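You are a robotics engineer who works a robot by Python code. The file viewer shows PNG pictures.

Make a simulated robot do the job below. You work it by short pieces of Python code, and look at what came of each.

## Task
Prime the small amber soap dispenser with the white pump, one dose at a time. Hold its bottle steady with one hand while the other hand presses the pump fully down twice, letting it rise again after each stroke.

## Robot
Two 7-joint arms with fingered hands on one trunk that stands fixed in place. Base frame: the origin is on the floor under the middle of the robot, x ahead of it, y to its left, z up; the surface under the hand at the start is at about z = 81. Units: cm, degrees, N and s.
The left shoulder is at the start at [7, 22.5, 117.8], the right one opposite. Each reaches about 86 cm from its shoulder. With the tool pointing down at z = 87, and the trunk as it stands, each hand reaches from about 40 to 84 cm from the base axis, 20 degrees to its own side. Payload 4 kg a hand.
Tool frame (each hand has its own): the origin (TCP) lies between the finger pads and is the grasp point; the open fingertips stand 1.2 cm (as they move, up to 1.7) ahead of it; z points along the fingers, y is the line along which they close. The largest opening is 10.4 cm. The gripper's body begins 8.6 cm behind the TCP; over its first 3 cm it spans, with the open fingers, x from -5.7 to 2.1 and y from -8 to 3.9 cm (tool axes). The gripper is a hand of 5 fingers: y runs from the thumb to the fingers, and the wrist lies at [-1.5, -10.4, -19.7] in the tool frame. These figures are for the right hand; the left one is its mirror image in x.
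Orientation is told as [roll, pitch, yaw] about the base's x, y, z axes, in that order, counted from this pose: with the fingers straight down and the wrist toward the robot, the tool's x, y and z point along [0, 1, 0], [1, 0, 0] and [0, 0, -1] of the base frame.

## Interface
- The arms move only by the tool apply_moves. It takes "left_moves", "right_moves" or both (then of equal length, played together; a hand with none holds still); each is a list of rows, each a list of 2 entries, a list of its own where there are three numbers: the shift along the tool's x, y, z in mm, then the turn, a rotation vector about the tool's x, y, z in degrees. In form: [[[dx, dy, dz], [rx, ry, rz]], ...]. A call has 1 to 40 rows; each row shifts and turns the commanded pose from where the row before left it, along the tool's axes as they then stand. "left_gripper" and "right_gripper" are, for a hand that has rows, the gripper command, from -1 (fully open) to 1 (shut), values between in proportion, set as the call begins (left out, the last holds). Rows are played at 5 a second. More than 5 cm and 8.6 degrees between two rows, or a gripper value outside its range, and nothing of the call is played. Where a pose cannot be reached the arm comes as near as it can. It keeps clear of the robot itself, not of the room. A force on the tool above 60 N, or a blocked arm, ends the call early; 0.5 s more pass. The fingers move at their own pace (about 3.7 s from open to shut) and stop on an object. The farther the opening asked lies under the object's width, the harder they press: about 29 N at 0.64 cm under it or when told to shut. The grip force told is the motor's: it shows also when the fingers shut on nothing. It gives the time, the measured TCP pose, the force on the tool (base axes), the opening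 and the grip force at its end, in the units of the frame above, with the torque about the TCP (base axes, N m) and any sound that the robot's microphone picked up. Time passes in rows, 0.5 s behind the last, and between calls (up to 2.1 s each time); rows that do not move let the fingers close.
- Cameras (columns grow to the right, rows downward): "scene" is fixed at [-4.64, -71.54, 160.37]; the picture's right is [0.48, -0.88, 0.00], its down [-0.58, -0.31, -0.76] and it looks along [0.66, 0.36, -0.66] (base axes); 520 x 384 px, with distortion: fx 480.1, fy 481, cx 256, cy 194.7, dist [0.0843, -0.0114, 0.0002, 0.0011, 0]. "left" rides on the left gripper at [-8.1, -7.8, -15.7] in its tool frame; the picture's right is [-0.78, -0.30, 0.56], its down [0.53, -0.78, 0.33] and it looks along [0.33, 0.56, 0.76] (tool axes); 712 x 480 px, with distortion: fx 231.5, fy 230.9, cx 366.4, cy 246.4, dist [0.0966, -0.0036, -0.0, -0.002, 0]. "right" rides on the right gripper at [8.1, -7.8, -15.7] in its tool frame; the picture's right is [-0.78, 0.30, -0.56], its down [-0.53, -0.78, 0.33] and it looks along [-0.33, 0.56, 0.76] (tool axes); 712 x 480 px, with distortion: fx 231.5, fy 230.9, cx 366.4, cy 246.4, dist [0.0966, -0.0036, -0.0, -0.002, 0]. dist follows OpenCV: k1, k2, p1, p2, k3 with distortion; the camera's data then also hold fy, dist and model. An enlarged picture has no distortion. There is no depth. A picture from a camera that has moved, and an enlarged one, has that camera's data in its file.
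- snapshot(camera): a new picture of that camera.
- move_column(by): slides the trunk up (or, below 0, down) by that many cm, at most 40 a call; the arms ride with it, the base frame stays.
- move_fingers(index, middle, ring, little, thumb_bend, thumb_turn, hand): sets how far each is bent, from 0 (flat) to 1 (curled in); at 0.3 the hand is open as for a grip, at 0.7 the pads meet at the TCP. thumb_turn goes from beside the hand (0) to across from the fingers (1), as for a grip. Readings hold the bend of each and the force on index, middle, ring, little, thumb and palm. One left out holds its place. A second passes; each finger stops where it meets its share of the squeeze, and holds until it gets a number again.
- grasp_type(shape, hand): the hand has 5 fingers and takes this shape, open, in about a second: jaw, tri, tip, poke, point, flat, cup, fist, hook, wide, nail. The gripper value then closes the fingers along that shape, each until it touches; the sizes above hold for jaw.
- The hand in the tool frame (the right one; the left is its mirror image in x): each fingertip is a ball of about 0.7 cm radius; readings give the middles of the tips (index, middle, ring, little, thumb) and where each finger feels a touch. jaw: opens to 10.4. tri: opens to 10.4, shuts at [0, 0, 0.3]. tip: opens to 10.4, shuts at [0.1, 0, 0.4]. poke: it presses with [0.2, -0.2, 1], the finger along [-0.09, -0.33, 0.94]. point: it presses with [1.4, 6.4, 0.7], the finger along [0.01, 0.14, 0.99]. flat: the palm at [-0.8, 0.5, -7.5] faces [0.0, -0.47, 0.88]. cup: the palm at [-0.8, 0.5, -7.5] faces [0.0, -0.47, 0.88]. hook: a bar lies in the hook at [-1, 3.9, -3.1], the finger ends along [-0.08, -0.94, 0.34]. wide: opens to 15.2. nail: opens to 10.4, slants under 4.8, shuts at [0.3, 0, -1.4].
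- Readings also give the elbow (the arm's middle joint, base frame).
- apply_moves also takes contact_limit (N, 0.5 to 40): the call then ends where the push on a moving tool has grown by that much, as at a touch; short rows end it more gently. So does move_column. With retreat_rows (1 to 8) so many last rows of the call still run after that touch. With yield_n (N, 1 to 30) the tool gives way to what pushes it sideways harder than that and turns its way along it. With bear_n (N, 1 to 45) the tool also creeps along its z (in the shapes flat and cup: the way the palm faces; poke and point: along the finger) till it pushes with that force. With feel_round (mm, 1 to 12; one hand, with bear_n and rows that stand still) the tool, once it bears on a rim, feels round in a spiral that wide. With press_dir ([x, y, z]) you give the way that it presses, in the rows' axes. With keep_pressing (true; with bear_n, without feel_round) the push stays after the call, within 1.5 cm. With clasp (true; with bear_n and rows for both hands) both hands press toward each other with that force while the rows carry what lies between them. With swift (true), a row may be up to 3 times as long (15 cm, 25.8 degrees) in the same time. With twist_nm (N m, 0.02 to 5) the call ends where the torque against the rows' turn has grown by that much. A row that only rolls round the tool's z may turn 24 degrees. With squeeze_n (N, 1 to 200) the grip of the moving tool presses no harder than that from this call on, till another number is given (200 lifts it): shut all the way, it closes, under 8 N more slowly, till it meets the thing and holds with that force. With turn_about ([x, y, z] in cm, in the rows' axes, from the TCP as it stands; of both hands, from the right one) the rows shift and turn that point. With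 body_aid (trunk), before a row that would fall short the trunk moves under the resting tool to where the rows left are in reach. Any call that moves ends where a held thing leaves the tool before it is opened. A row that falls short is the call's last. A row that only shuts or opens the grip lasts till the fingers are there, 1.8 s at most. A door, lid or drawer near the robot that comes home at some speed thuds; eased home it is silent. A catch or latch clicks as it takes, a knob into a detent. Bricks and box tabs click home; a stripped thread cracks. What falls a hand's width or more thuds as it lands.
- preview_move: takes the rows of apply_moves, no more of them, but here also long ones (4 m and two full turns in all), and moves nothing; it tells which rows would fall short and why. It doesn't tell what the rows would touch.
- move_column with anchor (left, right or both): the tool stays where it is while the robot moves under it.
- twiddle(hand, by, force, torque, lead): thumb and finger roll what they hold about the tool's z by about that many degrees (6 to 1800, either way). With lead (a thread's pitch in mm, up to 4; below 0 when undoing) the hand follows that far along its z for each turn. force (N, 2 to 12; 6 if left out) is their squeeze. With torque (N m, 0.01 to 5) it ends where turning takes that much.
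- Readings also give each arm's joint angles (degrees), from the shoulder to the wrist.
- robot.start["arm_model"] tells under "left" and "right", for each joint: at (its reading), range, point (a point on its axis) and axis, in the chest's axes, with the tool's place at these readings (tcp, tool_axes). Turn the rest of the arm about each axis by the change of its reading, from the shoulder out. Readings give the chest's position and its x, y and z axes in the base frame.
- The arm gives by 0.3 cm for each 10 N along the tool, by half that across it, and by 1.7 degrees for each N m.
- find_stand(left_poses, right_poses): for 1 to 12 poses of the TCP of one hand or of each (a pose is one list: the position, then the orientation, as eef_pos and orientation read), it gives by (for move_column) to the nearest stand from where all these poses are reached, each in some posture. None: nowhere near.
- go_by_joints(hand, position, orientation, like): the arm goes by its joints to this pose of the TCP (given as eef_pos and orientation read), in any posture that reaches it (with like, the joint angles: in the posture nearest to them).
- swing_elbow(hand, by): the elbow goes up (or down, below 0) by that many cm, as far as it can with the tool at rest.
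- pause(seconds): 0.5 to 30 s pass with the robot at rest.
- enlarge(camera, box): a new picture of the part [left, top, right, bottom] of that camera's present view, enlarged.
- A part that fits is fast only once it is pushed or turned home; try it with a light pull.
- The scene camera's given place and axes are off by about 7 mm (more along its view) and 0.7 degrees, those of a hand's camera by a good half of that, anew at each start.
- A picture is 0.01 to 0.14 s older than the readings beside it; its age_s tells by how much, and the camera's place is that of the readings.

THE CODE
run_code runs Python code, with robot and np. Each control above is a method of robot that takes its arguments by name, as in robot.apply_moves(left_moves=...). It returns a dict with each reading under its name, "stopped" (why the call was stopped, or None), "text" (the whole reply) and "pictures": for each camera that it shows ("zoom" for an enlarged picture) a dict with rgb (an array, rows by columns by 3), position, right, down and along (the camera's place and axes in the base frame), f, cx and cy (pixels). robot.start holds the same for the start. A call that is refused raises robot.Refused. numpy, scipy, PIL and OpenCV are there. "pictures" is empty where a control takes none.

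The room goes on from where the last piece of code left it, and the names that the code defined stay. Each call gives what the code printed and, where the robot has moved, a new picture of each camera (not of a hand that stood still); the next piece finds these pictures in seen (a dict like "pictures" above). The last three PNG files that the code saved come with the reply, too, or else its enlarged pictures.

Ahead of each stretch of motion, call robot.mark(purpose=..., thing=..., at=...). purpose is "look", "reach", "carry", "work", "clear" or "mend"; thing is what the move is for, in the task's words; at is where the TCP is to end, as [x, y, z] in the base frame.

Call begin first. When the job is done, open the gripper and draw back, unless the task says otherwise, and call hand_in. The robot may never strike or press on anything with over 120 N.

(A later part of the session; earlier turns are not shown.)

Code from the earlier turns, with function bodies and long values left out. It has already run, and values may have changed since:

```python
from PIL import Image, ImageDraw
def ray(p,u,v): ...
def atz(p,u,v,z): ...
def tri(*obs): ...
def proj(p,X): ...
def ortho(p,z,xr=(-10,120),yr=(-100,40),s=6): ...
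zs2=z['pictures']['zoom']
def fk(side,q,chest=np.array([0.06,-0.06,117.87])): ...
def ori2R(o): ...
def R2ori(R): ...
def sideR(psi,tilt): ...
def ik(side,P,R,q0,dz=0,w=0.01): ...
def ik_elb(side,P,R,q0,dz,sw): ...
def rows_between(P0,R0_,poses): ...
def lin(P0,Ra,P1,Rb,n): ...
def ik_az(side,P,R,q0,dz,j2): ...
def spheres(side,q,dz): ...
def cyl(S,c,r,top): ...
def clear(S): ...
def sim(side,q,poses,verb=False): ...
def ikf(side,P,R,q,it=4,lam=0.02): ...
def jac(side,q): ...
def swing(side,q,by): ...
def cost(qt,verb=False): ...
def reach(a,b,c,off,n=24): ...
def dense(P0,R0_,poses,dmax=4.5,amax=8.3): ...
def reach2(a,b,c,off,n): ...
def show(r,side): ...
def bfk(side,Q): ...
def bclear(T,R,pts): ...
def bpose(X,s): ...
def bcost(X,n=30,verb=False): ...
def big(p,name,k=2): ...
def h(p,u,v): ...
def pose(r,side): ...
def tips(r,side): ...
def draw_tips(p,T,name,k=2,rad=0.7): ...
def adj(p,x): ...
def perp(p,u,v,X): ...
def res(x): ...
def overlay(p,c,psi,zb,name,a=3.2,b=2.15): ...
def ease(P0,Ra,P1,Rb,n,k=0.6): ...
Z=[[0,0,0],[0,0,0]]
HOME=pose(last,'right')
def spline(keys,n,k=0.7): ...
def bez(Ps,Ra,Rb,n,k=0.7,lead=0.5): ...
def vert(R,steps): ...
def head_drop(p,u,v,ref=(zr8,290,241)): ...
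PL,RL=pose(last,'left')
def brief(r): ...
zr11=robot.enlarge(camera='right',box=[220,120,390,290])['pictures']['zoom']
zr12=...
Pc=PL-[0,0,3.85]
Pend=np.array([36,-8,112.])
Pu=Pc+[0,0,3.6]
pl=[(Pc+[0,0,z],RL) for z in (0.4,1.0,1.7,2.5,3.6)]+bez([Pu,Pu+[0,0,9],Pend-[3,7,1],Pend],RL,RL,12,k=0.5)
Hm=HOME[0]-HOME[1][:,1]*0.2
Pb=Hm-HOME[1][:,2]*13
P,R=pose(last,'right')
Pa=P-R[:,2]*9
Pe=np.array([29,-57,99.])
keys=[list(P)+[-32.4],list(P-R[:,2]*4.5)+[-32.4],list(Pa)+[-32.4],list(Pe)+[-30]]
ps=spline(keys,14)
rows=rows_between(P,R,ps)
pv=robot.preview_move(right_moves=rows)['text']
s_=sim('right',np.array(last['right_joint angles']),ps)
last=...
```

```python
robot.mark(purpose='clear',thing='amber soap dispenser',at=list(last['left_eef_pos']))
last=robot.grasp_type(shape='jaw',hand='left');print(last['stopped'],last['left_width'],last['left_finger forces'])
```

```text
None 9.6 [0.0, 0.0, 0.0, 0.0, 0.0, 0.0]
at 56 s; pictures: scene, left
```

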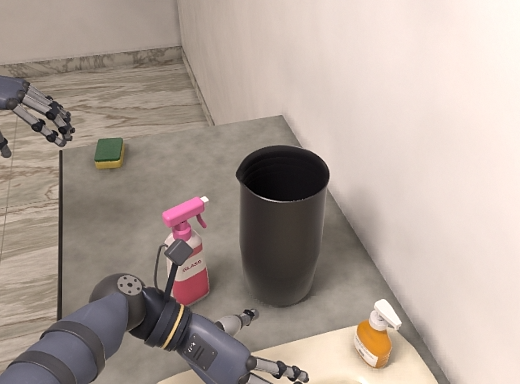

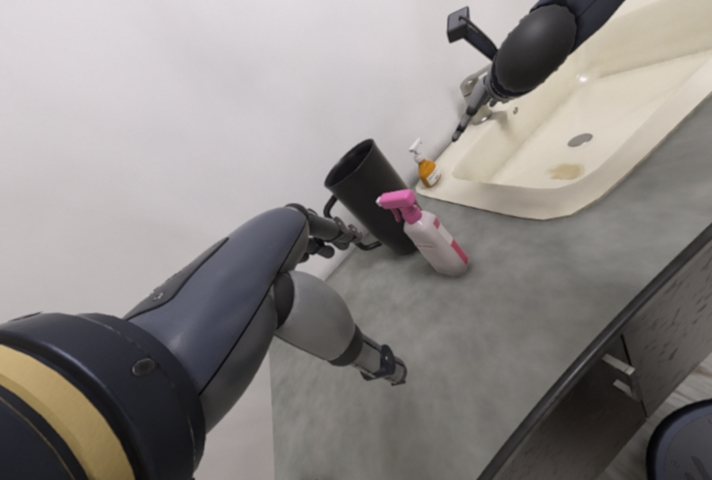

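Request:
hand_in()

```text
Handed in.
```

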